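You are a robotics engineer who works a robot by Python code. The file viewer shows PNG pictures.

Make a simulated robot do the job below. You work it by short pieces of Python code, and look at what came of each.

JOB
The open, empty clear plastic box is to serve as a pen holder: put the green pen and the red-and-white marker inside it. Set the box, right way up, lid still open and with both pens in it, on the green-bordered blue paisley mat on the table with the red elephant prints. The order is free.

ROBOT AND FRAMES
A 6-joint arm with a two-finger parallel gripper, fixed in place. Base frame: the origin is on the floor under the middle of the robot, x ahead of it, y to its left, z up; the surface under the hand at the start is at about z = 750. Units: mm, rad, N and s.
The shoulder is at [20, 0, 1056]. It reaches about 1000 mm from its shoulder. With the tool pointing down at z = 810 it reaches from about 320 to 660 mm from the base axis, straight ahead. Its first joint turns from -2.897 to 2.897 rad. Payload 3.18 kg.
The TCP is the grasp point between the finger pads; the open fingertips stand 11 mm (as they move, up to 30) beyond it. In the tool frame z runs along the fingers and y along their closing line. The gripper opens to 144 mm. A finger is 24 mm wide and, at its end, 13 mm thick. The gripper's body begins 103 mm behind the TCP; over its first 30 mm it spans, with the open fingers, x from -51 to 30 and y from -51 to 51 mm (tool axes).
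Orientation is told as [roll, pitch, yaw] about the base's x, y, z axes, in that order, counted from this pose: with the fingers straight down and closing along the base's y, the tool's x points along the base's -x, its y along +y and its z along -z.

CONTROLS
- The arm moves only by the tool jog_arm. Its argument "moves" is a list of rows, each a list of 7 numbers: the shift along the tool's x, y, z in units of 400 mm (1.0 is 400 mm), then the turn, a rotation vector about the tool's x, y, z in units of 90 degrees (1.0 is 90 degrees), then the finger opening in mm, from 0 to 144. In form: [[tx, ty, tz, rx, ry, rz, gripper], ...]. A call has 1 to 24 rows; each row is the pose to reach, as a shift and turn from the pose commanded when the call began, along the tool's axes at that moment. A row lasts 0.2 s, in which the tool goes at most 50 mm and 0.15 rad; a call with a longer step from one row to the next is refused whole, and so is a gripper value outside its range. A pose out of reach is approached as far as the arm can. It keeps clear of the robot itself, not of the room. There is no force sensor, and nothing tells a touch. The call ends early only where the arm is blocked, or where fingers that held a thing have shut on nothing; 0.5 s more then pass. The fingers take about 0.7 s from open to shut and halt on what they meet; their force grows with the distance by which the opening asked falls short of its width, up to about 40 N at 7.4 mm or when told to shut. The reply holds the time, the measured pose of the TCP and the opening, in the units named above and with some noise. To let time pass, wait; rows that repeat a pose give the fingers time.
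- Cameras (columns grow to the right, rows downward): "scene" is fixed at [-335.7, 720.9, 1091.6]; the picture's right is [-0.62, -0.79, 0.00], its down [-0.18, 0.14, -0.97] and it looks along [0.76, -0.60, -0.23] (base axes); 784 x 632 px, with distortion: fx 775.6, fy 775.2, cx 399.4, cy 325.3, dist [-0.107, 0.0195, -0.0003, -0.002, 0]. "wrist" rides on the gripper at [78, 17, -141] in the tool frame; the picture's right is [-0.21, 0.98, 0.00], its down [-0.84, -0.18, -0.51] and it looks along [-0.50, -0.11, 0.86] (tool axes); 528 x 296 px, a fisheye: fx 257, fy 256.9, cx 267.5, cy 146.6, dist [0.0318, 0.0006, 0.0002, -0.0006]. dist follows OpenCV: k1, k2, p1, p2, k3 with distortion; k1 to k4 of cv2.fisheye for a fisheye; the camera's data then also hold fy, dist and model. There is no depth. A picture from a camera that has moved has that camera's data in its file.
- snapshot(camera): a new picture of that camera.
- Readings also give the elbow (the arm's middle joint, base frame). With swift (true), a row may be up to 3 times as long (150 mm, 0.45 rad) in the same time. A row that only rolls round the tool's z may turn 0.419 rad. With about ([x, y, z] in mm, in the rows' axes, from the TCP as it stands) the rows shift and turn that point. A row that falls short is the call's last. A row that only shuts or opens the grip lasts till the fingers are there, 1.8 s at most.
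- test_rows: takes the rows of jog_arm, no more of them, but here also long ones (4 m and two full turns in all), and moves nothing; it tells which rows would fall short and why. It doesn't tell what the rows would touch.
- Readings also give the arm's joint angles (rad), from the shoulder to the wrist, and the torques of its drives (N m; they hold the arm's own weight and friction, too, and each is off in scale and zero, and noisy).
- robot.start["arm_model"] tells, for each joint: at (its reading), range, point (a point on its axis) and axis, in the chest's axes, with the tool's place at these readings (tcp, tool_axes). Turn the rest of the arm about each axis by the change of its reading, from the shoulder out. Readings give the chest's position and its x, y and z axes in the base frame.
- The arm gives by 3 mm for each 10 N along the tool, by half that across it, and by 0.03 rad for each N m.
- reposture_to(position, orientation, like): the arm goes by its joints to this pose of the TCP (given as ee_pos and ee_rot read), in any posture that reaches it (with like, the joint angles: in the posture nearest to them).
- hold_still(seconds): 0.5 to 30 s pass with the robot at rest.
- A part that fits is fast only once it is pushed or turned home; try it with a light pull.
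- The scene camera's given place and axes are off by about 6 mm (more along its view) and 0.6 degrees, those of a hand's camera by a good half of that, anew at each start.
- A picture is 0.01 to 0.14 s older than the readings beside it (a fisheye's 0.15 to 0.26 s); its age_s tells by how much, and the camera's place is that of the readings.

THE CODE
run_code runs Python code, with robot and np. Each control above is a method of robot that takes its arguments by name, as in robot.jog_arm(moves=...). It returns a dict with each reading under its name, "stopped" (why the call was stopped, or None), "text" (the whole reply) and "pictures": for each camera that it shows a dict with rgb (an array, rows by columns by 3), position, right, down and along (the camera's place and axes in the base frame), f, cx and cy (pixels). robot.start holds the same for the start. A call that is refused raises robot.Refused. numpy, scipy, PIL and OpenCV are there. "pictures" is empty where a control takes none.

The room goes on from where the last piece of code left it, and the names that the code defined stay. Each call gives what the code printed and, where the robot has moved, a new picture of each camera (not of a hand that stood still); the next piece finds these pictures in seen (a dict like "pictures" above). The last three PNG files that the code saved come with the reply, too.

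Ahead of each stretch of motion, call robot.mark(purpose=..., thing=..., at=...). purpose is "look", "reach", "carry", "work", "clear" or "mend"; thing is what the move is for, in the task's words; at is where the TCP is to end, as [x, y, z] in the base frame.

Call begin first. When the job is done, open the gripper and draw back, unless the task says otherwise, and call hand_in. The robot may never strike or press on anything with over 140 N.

Request:
begin()

```text
The code runs in /workdir/runs/start0.
t: 0.0
ee_pos: [331.2, 137.8, 975.2]
ee_rot: [-0.001, 0.0, 0.0]
gripper_width: 143.7
joint angles: [-0.419, 0.08, 0.0, 2.248, 0.0, 0.812, 0.419]
joint torques: [0.44, -10.77, -0.35, -6.9, 0.0, 0.03, 0.01]
elbow: [87.6, 28.3, 1443.7]
chest position: [0.9, -0.1, 1056.8]
chest axes: [[1.0, 0.0, 0.0], [0.0, 1.0, 0.0], [0.0, 0.0, 1.0]]
at 0 s; pictures: scene, wrist
```

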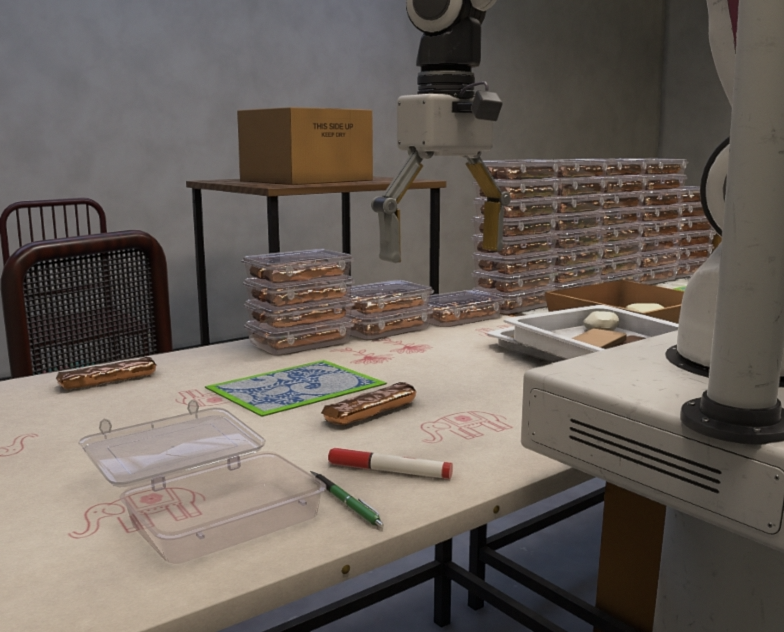

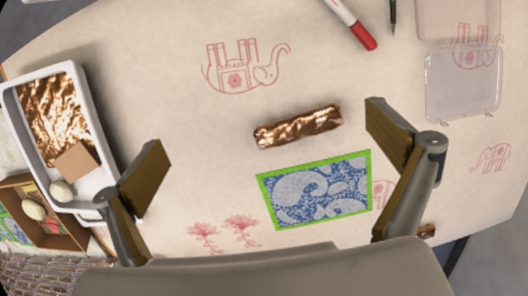

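```python
import cv2, json
from PIL import Image
S=robot.start
for k,v in S.items():
    if k not in('pictures',): print(k, v)
for n,p in S['pictures'].items():
    print(n,{k:v for k,v in p.items() if k!='rgb'})
def crop(p,box,sc,name):
    im=Image.fromarray(p['rgb'] if isinstance(p,dict) else p).crop(box)
    im=im.resize((int(im.width*sc),int(im.height*sc)),Image.BICUBIC); im.save(name)
P0=S['pictures']
crop(P0['scene'],(60,380,340,580),5,'a.png')
crop(P0['scene'],(190,340,470,550),5,'b.png')
crop(P0['wrist'],(240,0,528,250),5,'c.png')
```

```text
stopped None
text t: 0.0
ee_pos: [331.2, 137.8, 975.2]
ee_rot: [-0.001, 0.0, 0.0]
gripper_width: 143.7
joint angles: [-0.419, 0.08, 0.0, 2.248, 0.0, 0.812, 0.419]
joint torques: [0.44, -10.77, -0.35, -6.9, 0.0, 0.03, 0.01]
elbow: [87.6, 28.3, 1443.7]
chest position: [0.9, -0.1, 1056.8]
chest axes: [[1.0, 0.0, 0.0], [0.0, 1.0, 0.0], [0.0, 0.0, 1.0]]
t 0.0
ee_pos [331.2, 137.8, 975.2]
ee_rot [-0.001, 0.0, 0.0]
gripper_width 143.7
joint angles [-0.419, 0.08, 0.0, 2.248, 0.0, 0.812, 0.419]
joint torques [0.44, -10.77, -0.35, -6.9, 0.0, 0.03, 0.01]
elbow [87.6, 28.3, 1443.7]
chest position [0.9, -0.1, 1056.8]
chest axes [[1.0, 0.0, 0.0], [0.0, 1.0, 0.0], [0.0, 0.0, 1.0]]
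arm_model {'at': [-0.41818, 0.08098, 0.0, 2.24868, 0.0, 0.81158, 0.41818], 'range': [[-2.86234, 2.86234], [-1.46608, 2.05949], [0.0, 0.0], [0.03491, 2.56563], [-2.86234, 2.86234], [-2.00713, 0.95993], [-3.00197, 3.00197]], 'point': [[20.0, 0.0, -168.4], [20.0, 0.0, 0.0], [28.7, 3.9, 117.7], [84.0, 28.4, 389.1], [179.4, 70.8, 342.7], [331.2, 138.3, 185.3], [331.2, 138.3, 115.3]], 'axis': [[0.0, 0.0, -1.0], [-0.4061, 0.9138, 0.0], [0.0, 0.0, 0.0], [-0.4061, 0.9138, 0.0], [0.663, 0.2946, -0.6882], [-0.4061, 0.9138, 0.0], [0.0003, 0.0001, -1.0]], 'slides': [False, False, False, False, False, False, False], 'tcp': [331.2, 138.3, -80.7], 'tool_axes': [[-1.0, 0.0, -0.0003], [0.0, 1.0, 0.0001], [0.0003, 0.0001, -1.0]]}
scene {'position': array([-335.7,  720.9, 1091.6]), 'right': array([-0.6179, -0.7862,  0.    ]), 'down': array([-0.1835,  0.1442, -0.9724]), 'along': array([ 0.7645, -0.6008, -0.2334]), 'f': 775.6, 'cx': 399.4, 'cy': 325.3, 'fy': 775.2, 'dist': array([-0.107 ,  0.0195, -0.0003, -0.002 ,  0.    ]), 'model': 'radial', 'age_s': 0.037}
wrist {'position': array([ 253.1,  155.1, 1117.7]), 'right': array([2.092e-01, 9.779e-01, 7.000e-04]), 'down': array([ 0.8427, -0.1807,  0.5073]), 'along': array([ 0.4962, -0.1055, -0.8617]), 'f': 257.0, 'cx': 267.5, 'cy': 146.6, 'fy': 256.9, 'dist': array([ 0.0318,  0.0006,  0.0002, -0.0006]), 'model': 'fisheye', 'age_s': 0.201}
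at 0 s; pictures: a.png, b.png, c.png
```

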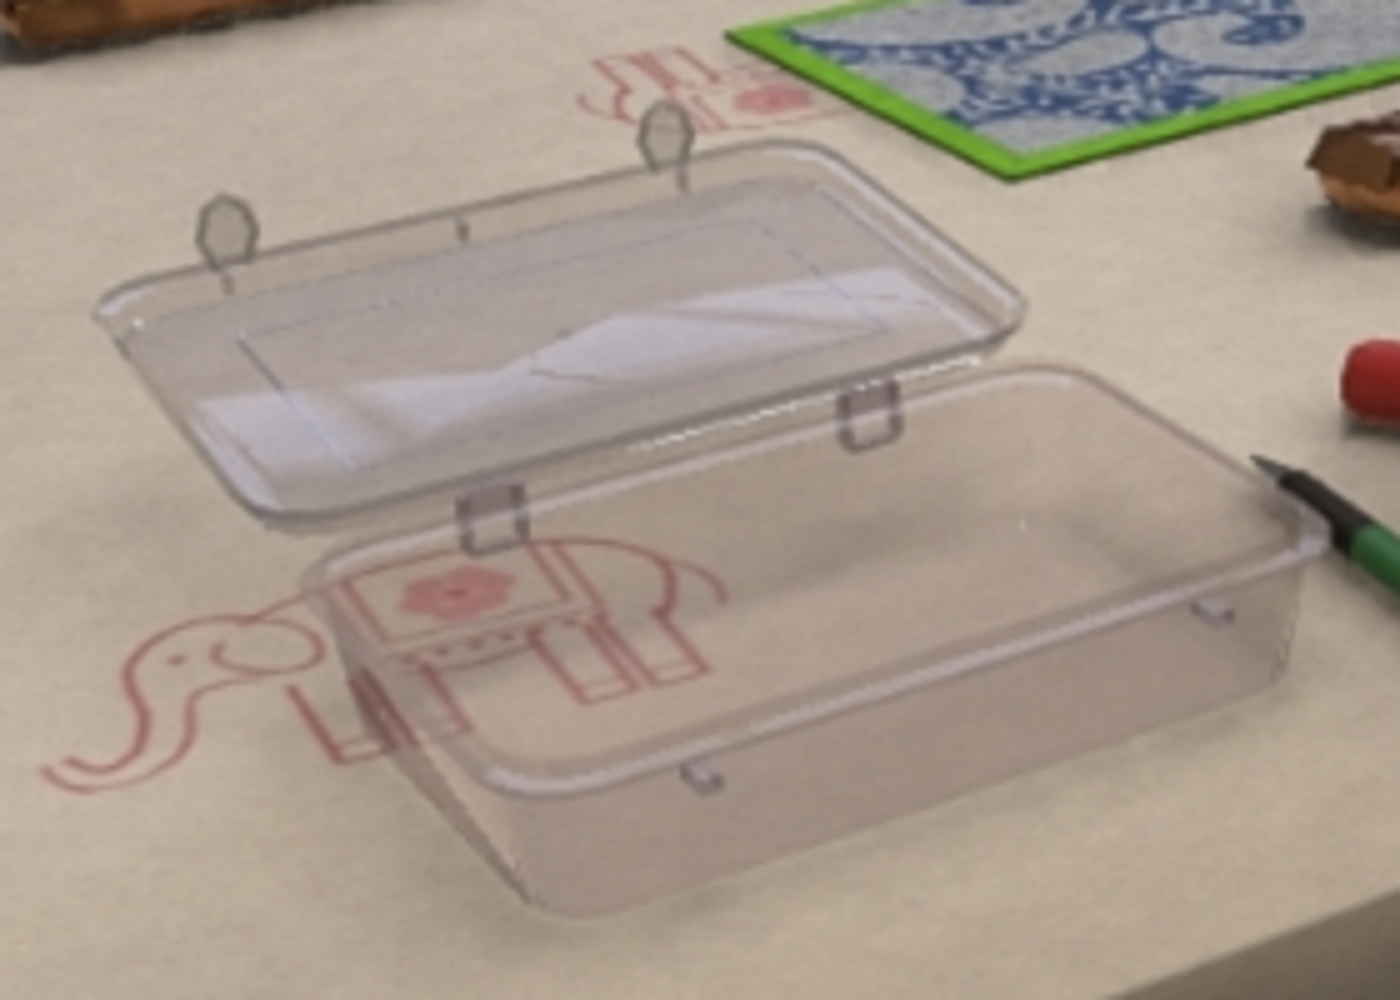

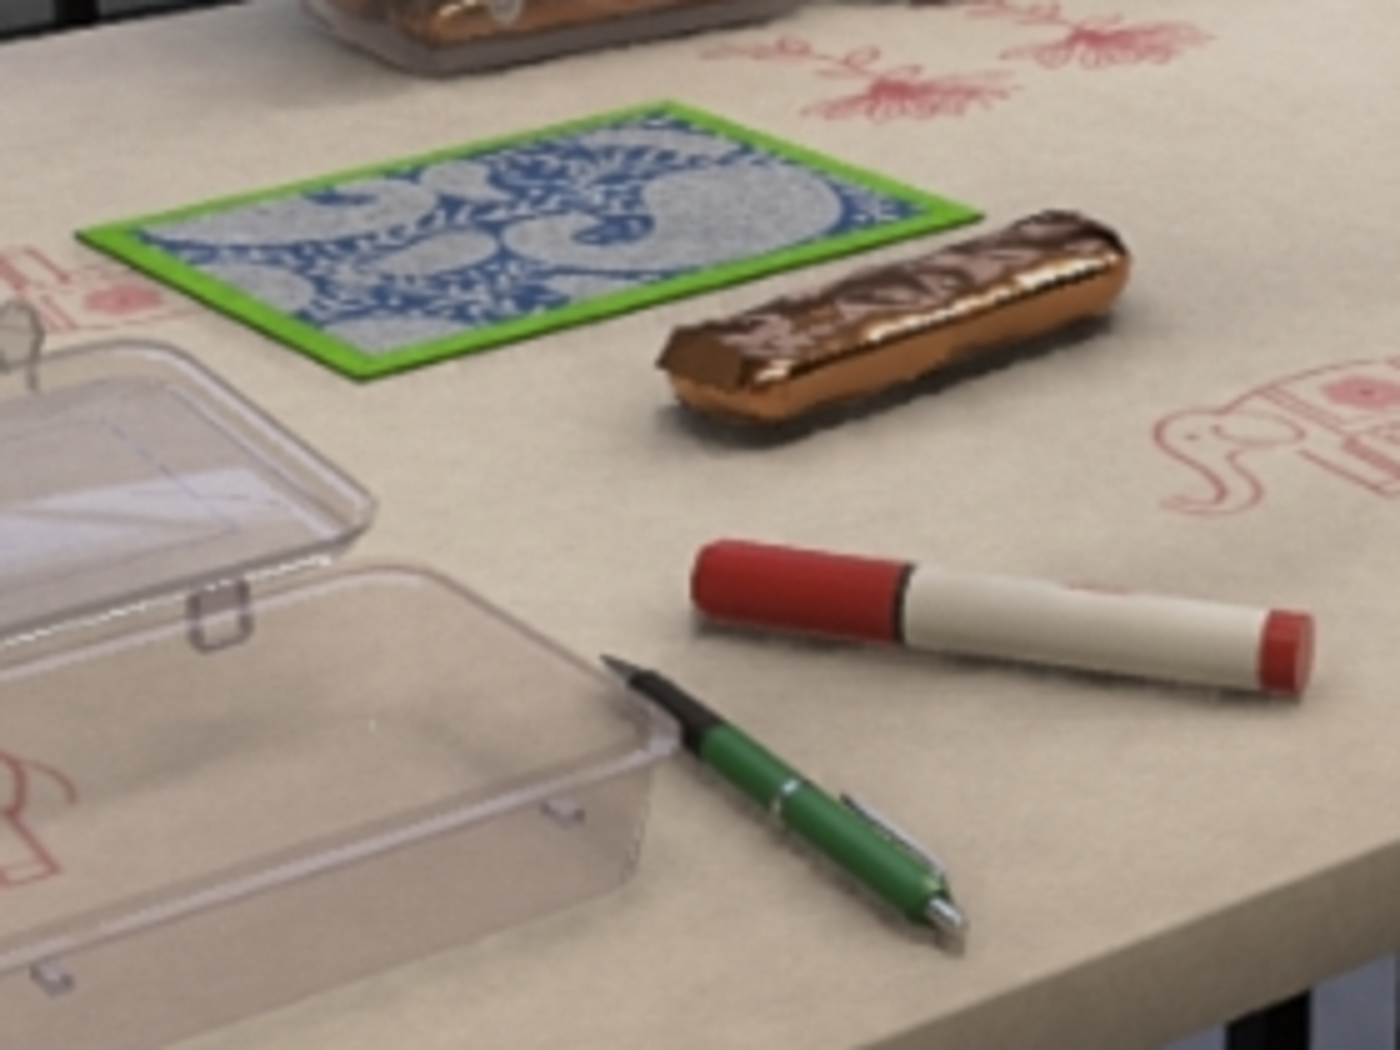

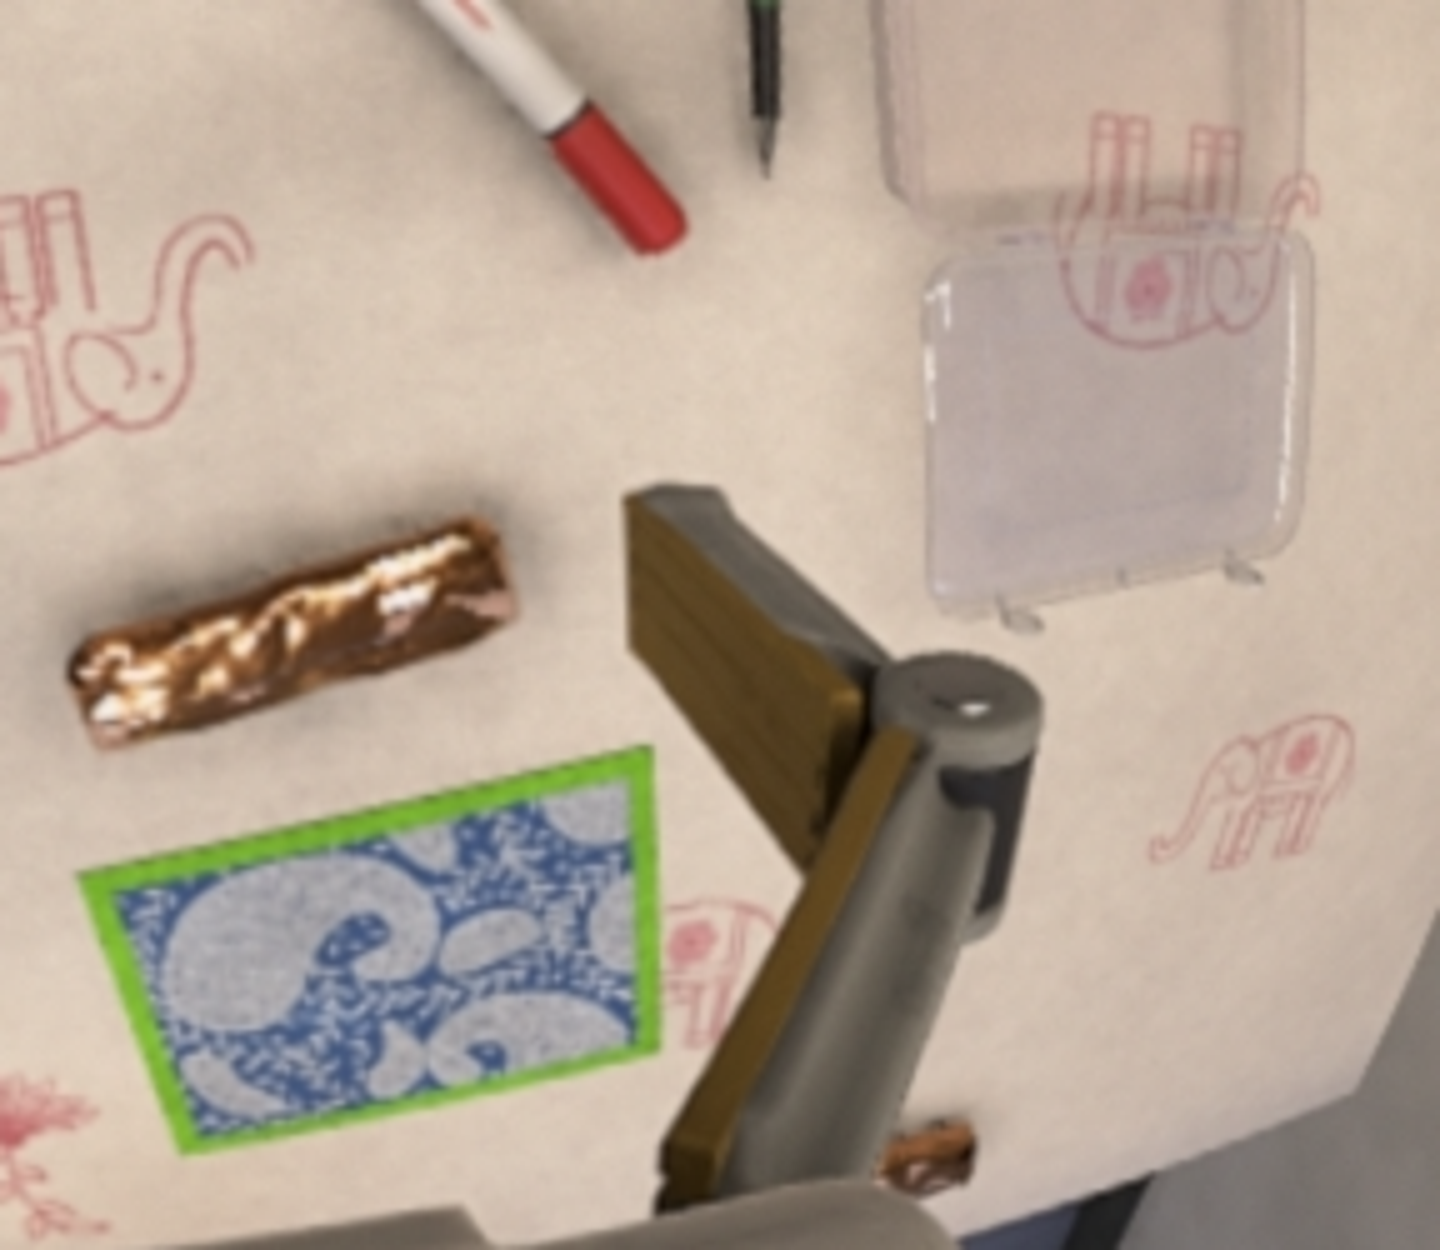

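```python
np.set_printoptions(precision=1,suppress=True)
def Kof(p): return np.array([[p['f'],0,p['cx']],[0,p['fy'],p['cy']],[0,0,1.]])
def Rof(p): return np.array([p['right'],p['down'],p['along']]).T
def ray(p,uv):
    a=np.array(uv,float).reshape(1,1,2)
    if p['model']=='fisheye': n=cv2.fisheye.undistortPoints(a,Kof(p),np.array(p['dist'],float)).ravel()
    else: n=cv2.undistortPointsIter(a,Kof(p),np.array(p['dist'],float),None,None,(3,100,1e-9)).ravel()
    d=Rof(p)@np.array([n[0],n[1],1]); return np.array(p['position'],float),d/np.linalg.norm(d)
def onz(p,uv,z):
    o,d=ray(p,uv); return o+d*(z-o[2])/d[2]
def proj(p,X):
    X=np.array(X,float).reshape(-1,3); Xc=(X-p['position'])@Rof(p)
    if p['model']=='fisheye':
        r=np.hypot(Xc[:,0],Xc[:,1]); th=np.arctan2(r,Xc[:,2]); k=p['dist']
        td=th*(1+k[0]*th**2+k[1]*th**4+k[2]*th**6+k[3]*th**8)
        return np.c_[p['cx']+p['f']*td*Xc[:,0]/r,p['cy']+p['fy']*td*Xc[:,1]/r]
    return cv2.projectPoints(Xc,np.zeros(3),np.zeros(3),Kof(p),np.array(p['dist'],float))[0].reshape(-1,2)
def tri(*obs):
    A=np.zeros((3,3));b=np.zeros(3);rs=[ray(p,uv) for p,uv in obs]
    for o,d in rs:
        M=np.eye(3)-np.outer(d,d);A+=M;b+=M@o
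    X=np.linalg.solve(A,b)
    return X,[round(float(np.linalg.norm(np.cross(X-o,d))),1) for o,d in rs]
def U(box,sc): return lambda x,y:(box[0]+(x+.5)/sc-.5,box[1]+(y+.5)/sc-.5)
A=U((60,380),5);B=U((190,340),5);C=U((240,0),5)
s0,w0=P0['scene'],P0['wrist']
pairs={'mat_nl':(B(362,376),C(653,743)),'mat_nr':(B(986,213),C(77,874)),'mat_fr':(B(668,98),C(183,1157)),'mat_fl':(B(75,233),C(660,1050)),
'pentip':(B(602,657),C(767,178)),'tab1':(A(665,133),C(1022,620)),'tab2':(A(227,230),C(1245,573)),
'flower':(A(457,592),C(1148,288)),'flower2':(A(772,99),C(690,943)),'eye':(B(1194,436),C(157,377)),'eye2':(A(177,659),C(1253,295)),'ring':(B(902,602),C(568,118))}
for k,(a,b) in pairs.items(): print(k,*tri((s0,a),(w0,b)),onz(s0,a,750),onz(w0,b,750))
```

```text
mat_nl [504.  284.2 751.5] [0.8, 0.8] [506.2 282.4 750. ] [505.7 285.4 750. ]
mat_nr [515.   76.2 751.2] [0.6, 0.6] [517.2  73.8 750. ] [516.4  76.3 750. ]
mat_fr [671.2  84.4 752.1] [0.7, 0.7] [675.9  80.7 750. ] [674.4  84.3 750. ]
mat_fl [660.1 291.8 751. ] [0.5, 0.5] [661.8 290.7 750. ] [661.8 292.5 750. ]
pentip [315.8 329.3 753. ] [0.7, 0.7] [320.6 325.6 750. ] [316.9 331.4 750. ]
tab1 [452.1 397.3 801.6] [0.3, 0.3] [591.5 339.8 750. ] [484.8 437.2 750. ]
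tab2 [450.7 497.1 801.8] [0.6, 0.6] [589.5 457.2 750. ] [483.8 554.2 750. ]
flower [364.2 484.2 748.4] [0.3, 0.3] [360.2 485.3 750. ] [363.9 483.1 750. ]
flower2 [604.8 303.2 748.4] [0.3, 0.3] [599.8 305.1 750. ] [603.7 302.8 750. ]
eye [347.4 139.7 748.2] [0.8, 0.8] [343.  142.4 750. ] [347.6 140.4 750. ]
eye2 [369.7 538.7 748. ] [0.8, 0.8] [364.2 539.6 750. ] [369.7 537.6 750. ]
ring [291.8 268.1 757.3] [0.2, 0.2] [305.2 258.2 750. ] [292.7 270.5 750. ]
at 0 s; pictures: none, as the robot has not moved
```

```python
def ortho(p,z,xr,yr,sc=4,name=None,grid=20):
    # picture: up = +x, left = +y
    xs=np.arange(xr[1],xr[0],-1/sc); ys=np.arange(yr[1],yr[0],-1/sc)
    Y,X=np.meshgrid(ys,xs); uv=proj(p,np.c_[X.ravel(),Y.ravel(),np.full(X.size,z)]).astype(np.float32)
    im=cv2.remap(p['rgb'],uv[:,0].reshape(X.shape),uv[:,1].reshape(X.shape),cv2.INTER_CUBIC)
    ov=im.copy()
    for x in range(int(np.ceil(xr[0]/grid))*grid,int(xr[1]),grid):
        r=int((xr[1]-x)*sc);cv2.line(ov,(0,r),(im.shape[1],r),(0,255,255),1)
    for y in range(int(np.ceil(yr[0]/grid))*grid,int(yr[1]),grid):
        c=int((yr[1]-y)*sc);cv2.line(ov,(c,0),(c,im.shape[0]),(0,255,255),1)
    im=cv2.addWeighted(im,.75,ov,.25,0)
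    for x in range(int(np.ceil(xr[0]/grid))*grid,int(xr[1]),grid): cv2.putText(im,str(x),(2,int((xr[1]-x)*sc)),0,.45,(0,0,255),1)
    for y in range(int(np.ceil(yr[0]/grid))*grid,int(yr[1]),grid): cv2.putText(im,str(y),(int((yr[1]-y)*sc),12),0,.45,(0,0,255),1)
    if name: Image.fromarray(im).save(name)
    return im
ortho(s0,749,(150,480),(180,560),3,'a.png')
ortho(s0,785,(150,480),(180,560),3,'b.png')
ortho(w0,785,(150,480),(180,560),3,'c.png')
print('marker',onz(s0,B(697,578),758),onz(s0,B(1303,655),758))
print('pen',onz(s0,B(602,657),754),onz(s0,B(960,925),754),onz(s0,B(785,800),754))
```

```text
marker [328.1 296.5 758. ] [216.3 220.  758. ]
pen [313.  330.3 754. ] [173.  341.4 754. ] [234.2 337.8 754. ]
at 0 s; pictures: a.png, b.png, c.png
```

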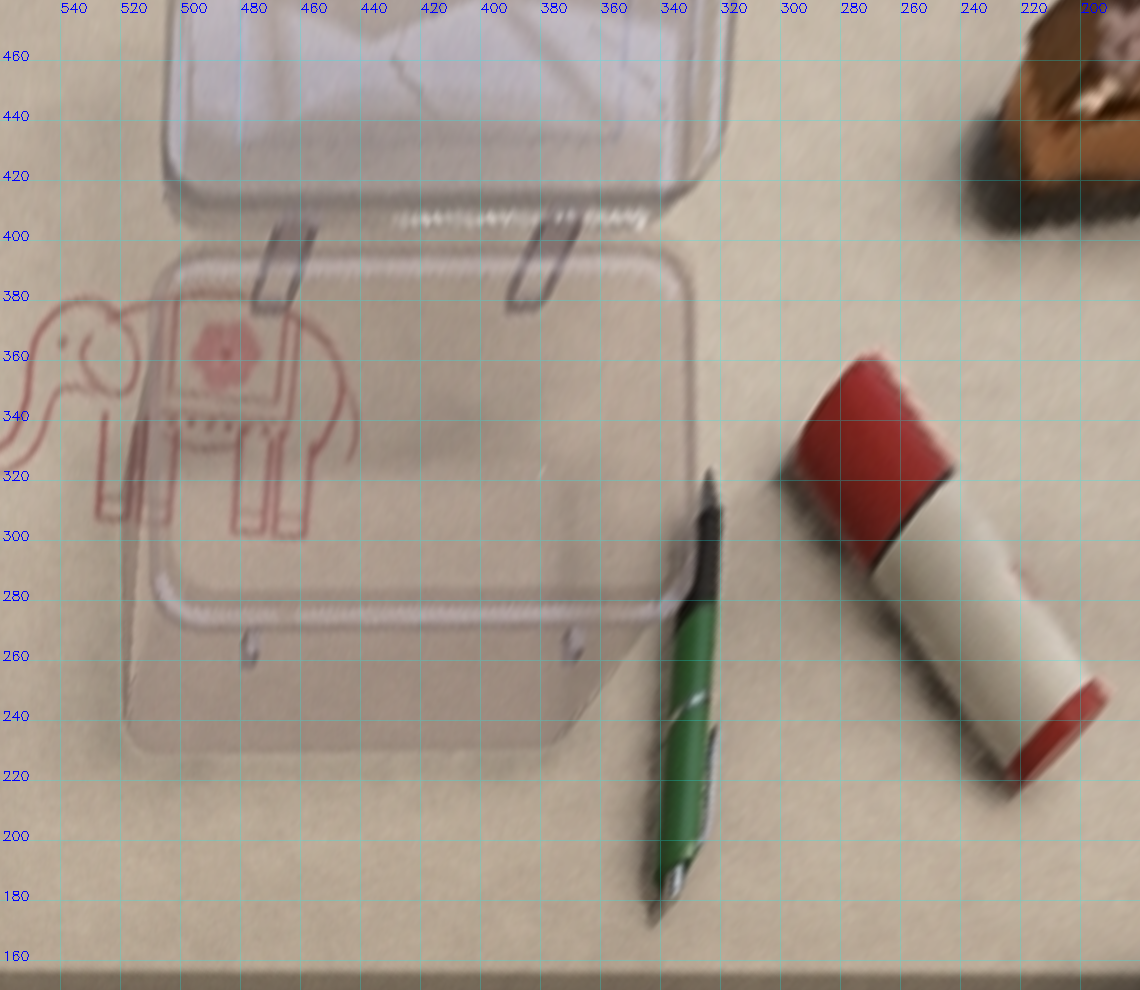

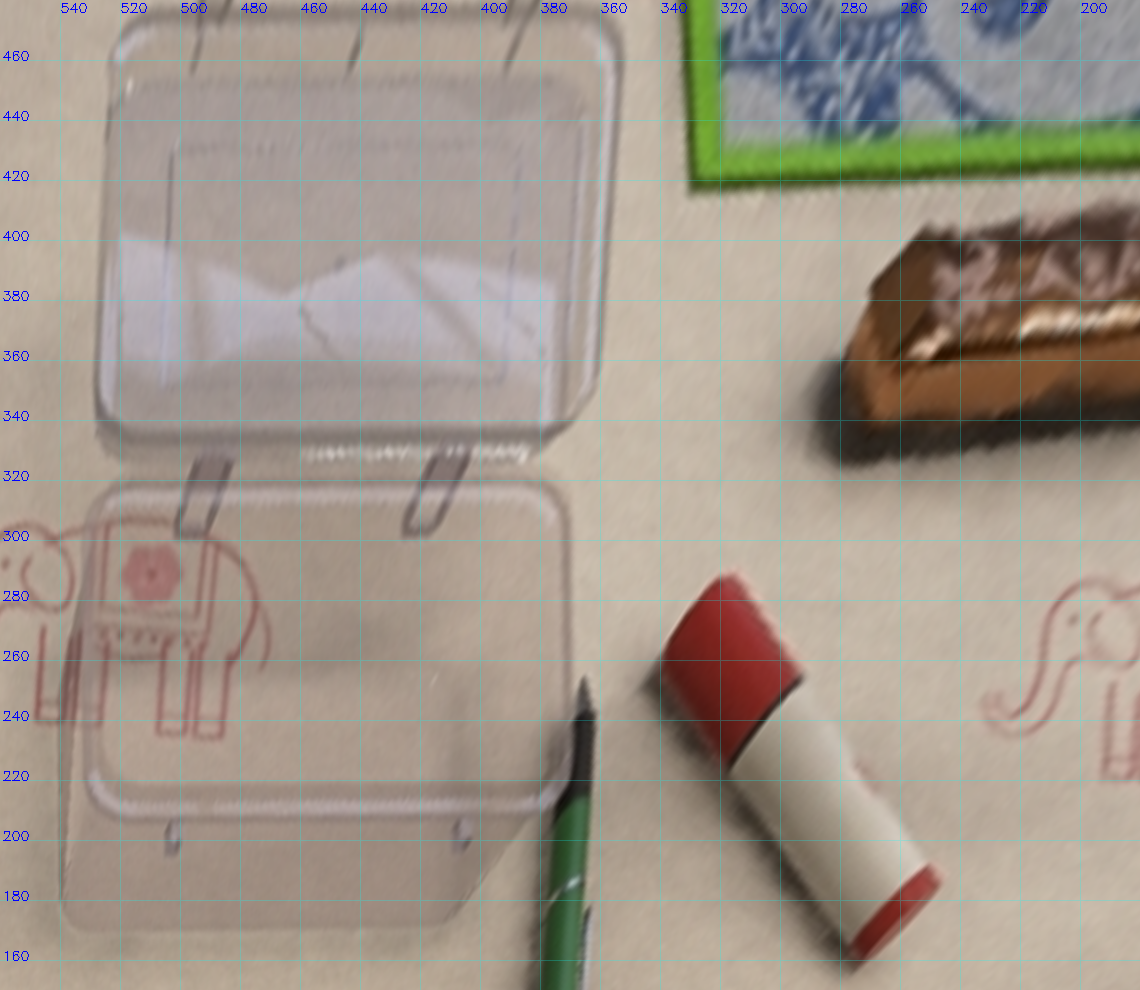

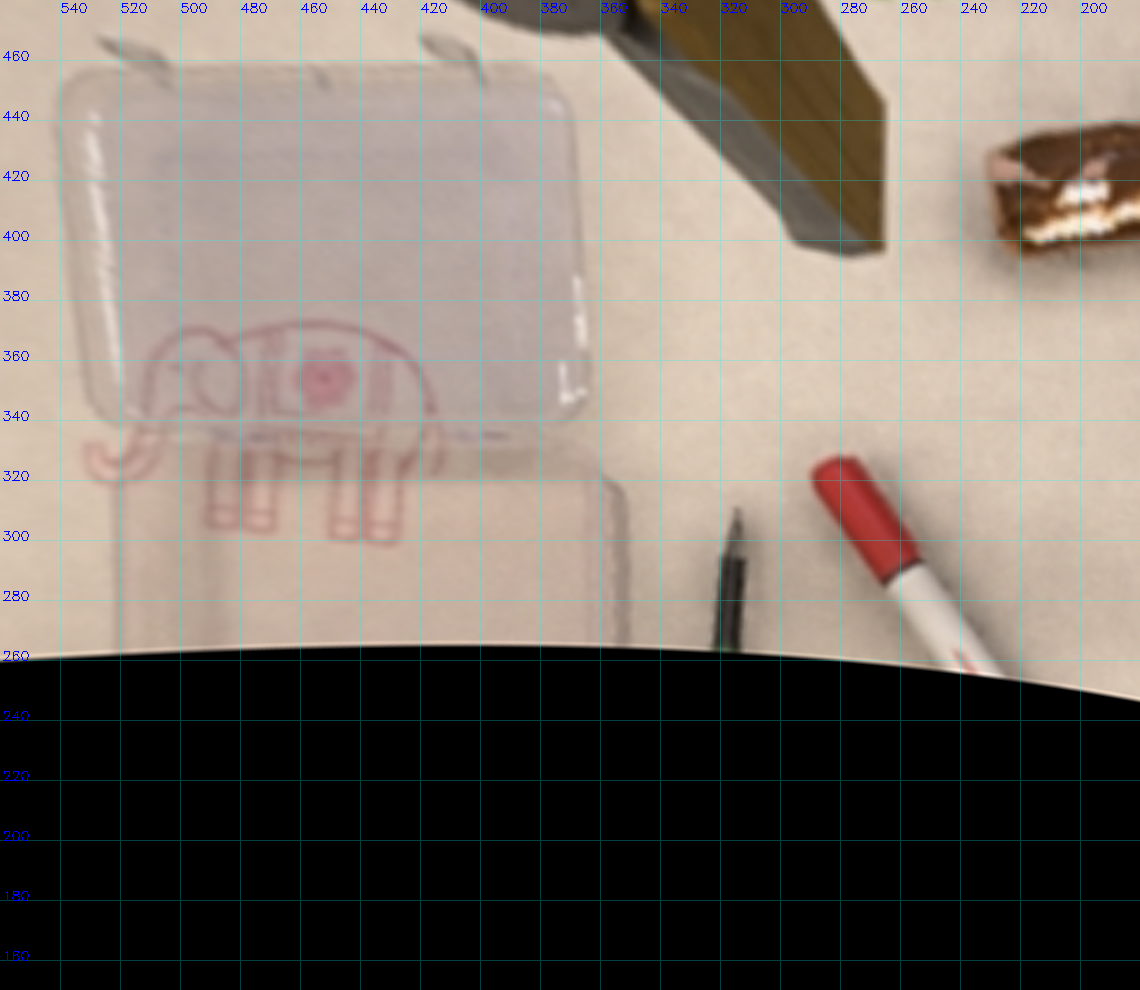

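```python
ortho(s0,748.5,(380,920),(-100,480),2,'a.png')
ortho(w0,748.5,(380,920),(-100,480),2,'b.png')
crop(s0,(350,60,530,280),5,'c.png')
```

```text
at 0 s; pictures: a.png, b.png, c.png
```

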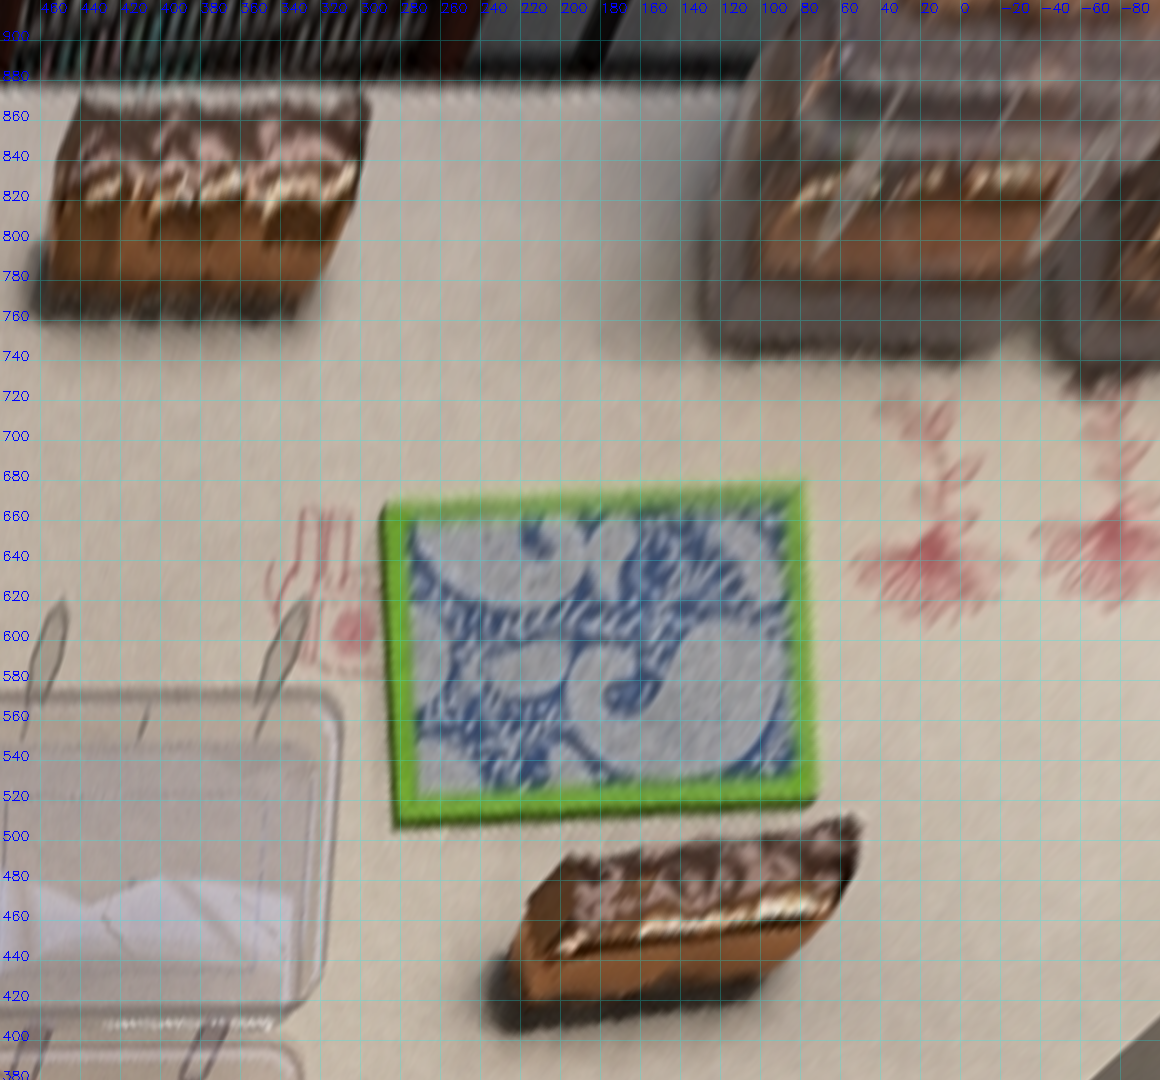

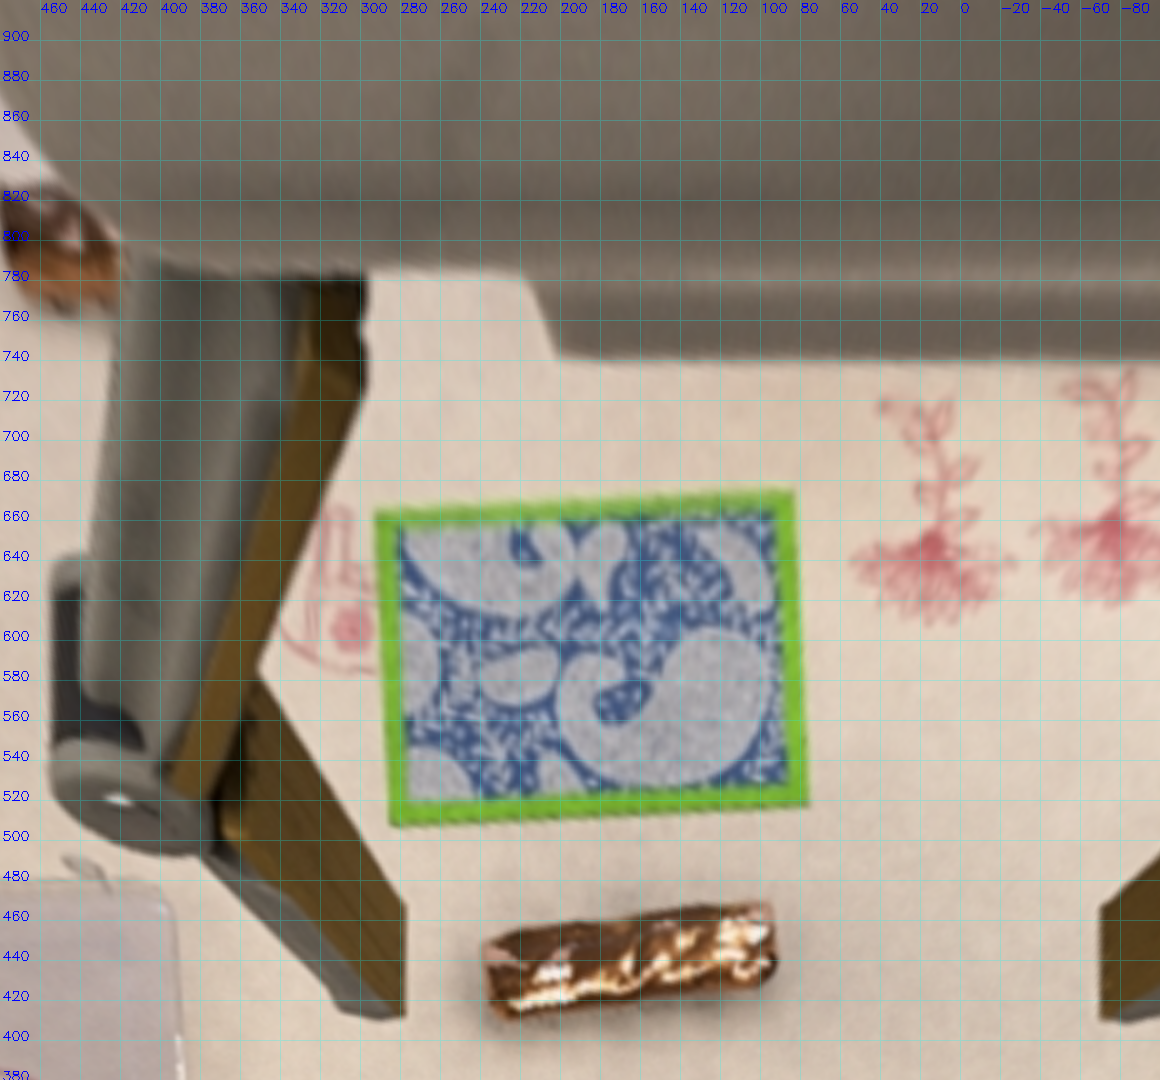

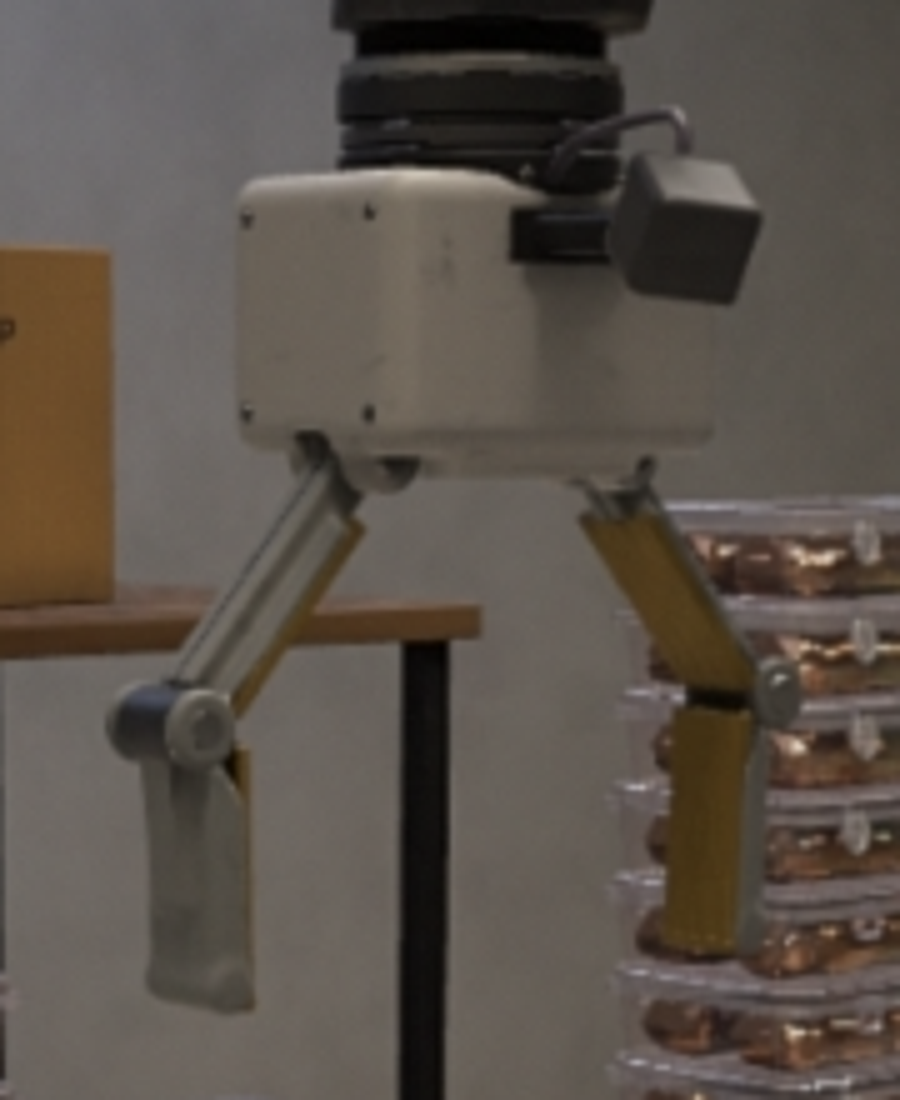

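```python
from scipy.spatial.transform import Rotation as Rot, Slerp
from scipy.interpolate import PchipInterpolator
R0=np.diag([-1.,1,-1])
def RR(yaw,roll=0,pitch=0): return Rot.from_euler('xyz',[roll,pitch,yaw],degrees=True).as_matrix()@R0
def avg(cam,n=6):
    rs=[robot.snapshot(camera=cam) for _ in range(n)]
    ps=[r['pictures'][cam] for r in rs]; p=dict(ps[-1])
    p['rgb']=np.mean([q['rgb'] for q in ps],0).round().astype(np.uint8)
    for k in('position','right','down','along'): p[k]=np.mean([q[k] for q in ps],0)
    if 'ee_pos' in rs[0]:
        p['ee']=np.mean([r['ee_pos'] for r in rs],0);p['rot']=np.mean([r['ee_rot'] for r in rs],0);p['gw']=np.mean([r['gripper_width'] for r in rs])
        p['tq']=np.mean([r['joint torques'] for r in rs],0)
    return p
W=[avg('wrist')];SC=[avg('scene')]
print({k:v for k,v in W[0].items() if k!='rgb'})
cmd={'p':np.array([331.2,138.3,975.6]),'e':np.array([0.,0,0]),'g':144.}
def plan(wps,v=38,w=0.12,nmin=3):
    # wps: list of (pos,(yaw,roll,pitch),grip); a smooth path through them
    Q=np.array([np.r_[cmd['p'],cmd['e'],cmd['g']]]+[np.r_[p,(list(np.atleast_1d(e))+[0,0])[:3],g] for p,e,g in wps],float)
    d=np.maximum(np.linalg.norm(np.diff(Q[:,:3],axis=0),axis=1)/v,np.radians(np.linalg.norm(np.diff(Q[:,3:6],axis=0),axis=1))/w)
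    s=np.r_[0,np.cumsum(np.maximum(d,1e-3))];f=PchipInterpolator(s,Q)
    n=max(nmin,int(np.ceil(s[-1]))+1)
    while True:
        wt=np.minimum(1,np.minimum(np.arange(n)+.8,np.arange(n)[::-1]+.7)/2);q=f(np.r_[0,np.cumsum(wt)]/wt.sum()*s[-1])
        Rs=[RR(*x[3:6]) for x in q]
        if np.linalg.norm(np.diff(q[:,:3],axis=0),axis=1).max()<min(49,v*1.25) and max(Rot.from_matrix(a.T@b).magnitude() for a,b in zip(Rs,Rs[1:]))<min(.147,w*1.25): break
        n+=1
    Rc=Rs[0]
    rows=[list(map(float,np.r_[Rc.T@(x[:3]-cmd['p'])/400,Rot.from_matrix(Rc.T@R).as_rotvec()/(np.pi/2),np.clip(x[6],0,144)])) for x,R in zip(q[1:],Rs[1:])]
    return rows,Q[-1]
def go(wps,**k):
    rows,q=plan(wps,**k); assert len(rows)<=24,len(rows)
    r=robot.jog_arm(moves=rows)
    cmd.update(p=q[:3],e=q[3:6],g=q[6])
    print(len(rows),'rows; stopped',r['stopped'],'pos',r['ee_pos'],'rot',np.degrees(r['ee_rot']),'g',r['gripper_width'],'tq',r['joint torques']); return r
def grip(g):
    r=robot.jog_arm(moves=[[0,0,0,0,0,0,g]]);cmd['g']=g
    print('grip; stopped',r['stopped'],'pos',r['ee_pos'],'rot',np.degrees(r['ee_rot']),'g',r['gripper_width'],'tq',r['joint torques']); return r
wp=[([273,258,835],34.3,40)]
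t=robot.test_rows(moves=plan(wp+[([273,258,780],34.3,40)])[0]);print(t['text'])
```

```text
{'position': array([ 253.1,  155.1, 1117.7]), 'right': array([0.2, 1. , 0. ]), 'down': array([ 0.8, -0.2,  0.5]), 'along': array([ 0.5, -0.1, -0.9]), 'f': 257.0, 'cx': 267.5, 'cy': 146.6, 'fy': 256.9, 'dist': array([ 0.,  0.,  0., -0.]), 'model': 'fisheye', 'age_s': 0.201}
every row is in reach
at 0 s; pictures: scene, wrist
```

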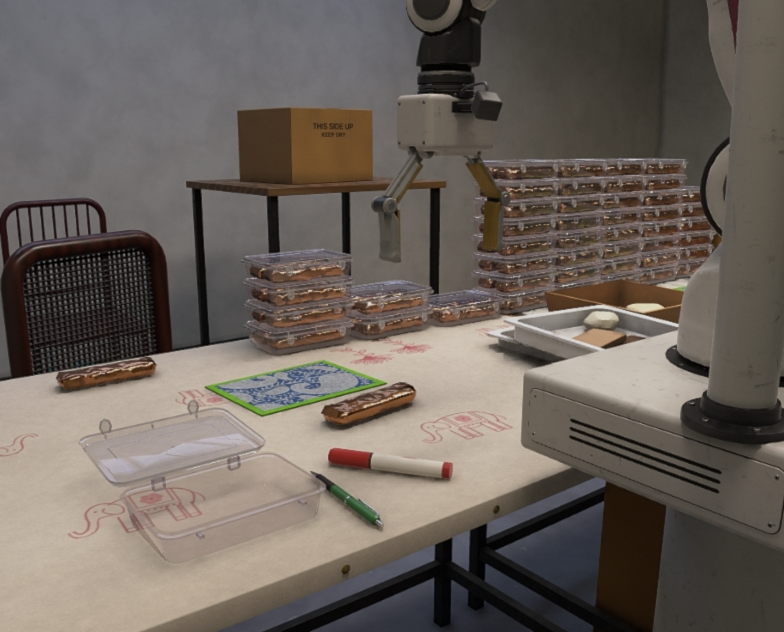

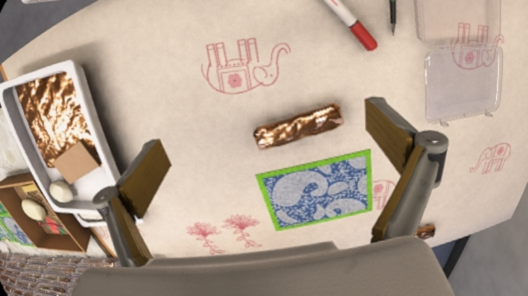

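```python
robot.mark(purpose="reach",thing="red-and-white marker",at=[274,258,781])
r=go([([274,258,835],34.3,40)])
W.append(avg('wrist'));SC.append(avg('scene'))
crop(W[-1],(0,0,528,296),3,'a.png');crop(SC[-1],(290,300,490,540),5,'b.png')
print(W[-1]['position'])
```

```text
7 rows; stopped None pos [274.1, 258.5, 835.5] rot [-0.3  0.1 34.5] g 40.3 tq [-0.18, -15.45, -0.35, -4.12, 0.08, -0.07, -0.07]
[199.4 227.2 977.5]
at 2 s; pictures: scene, wrist, a.png, b.png
```

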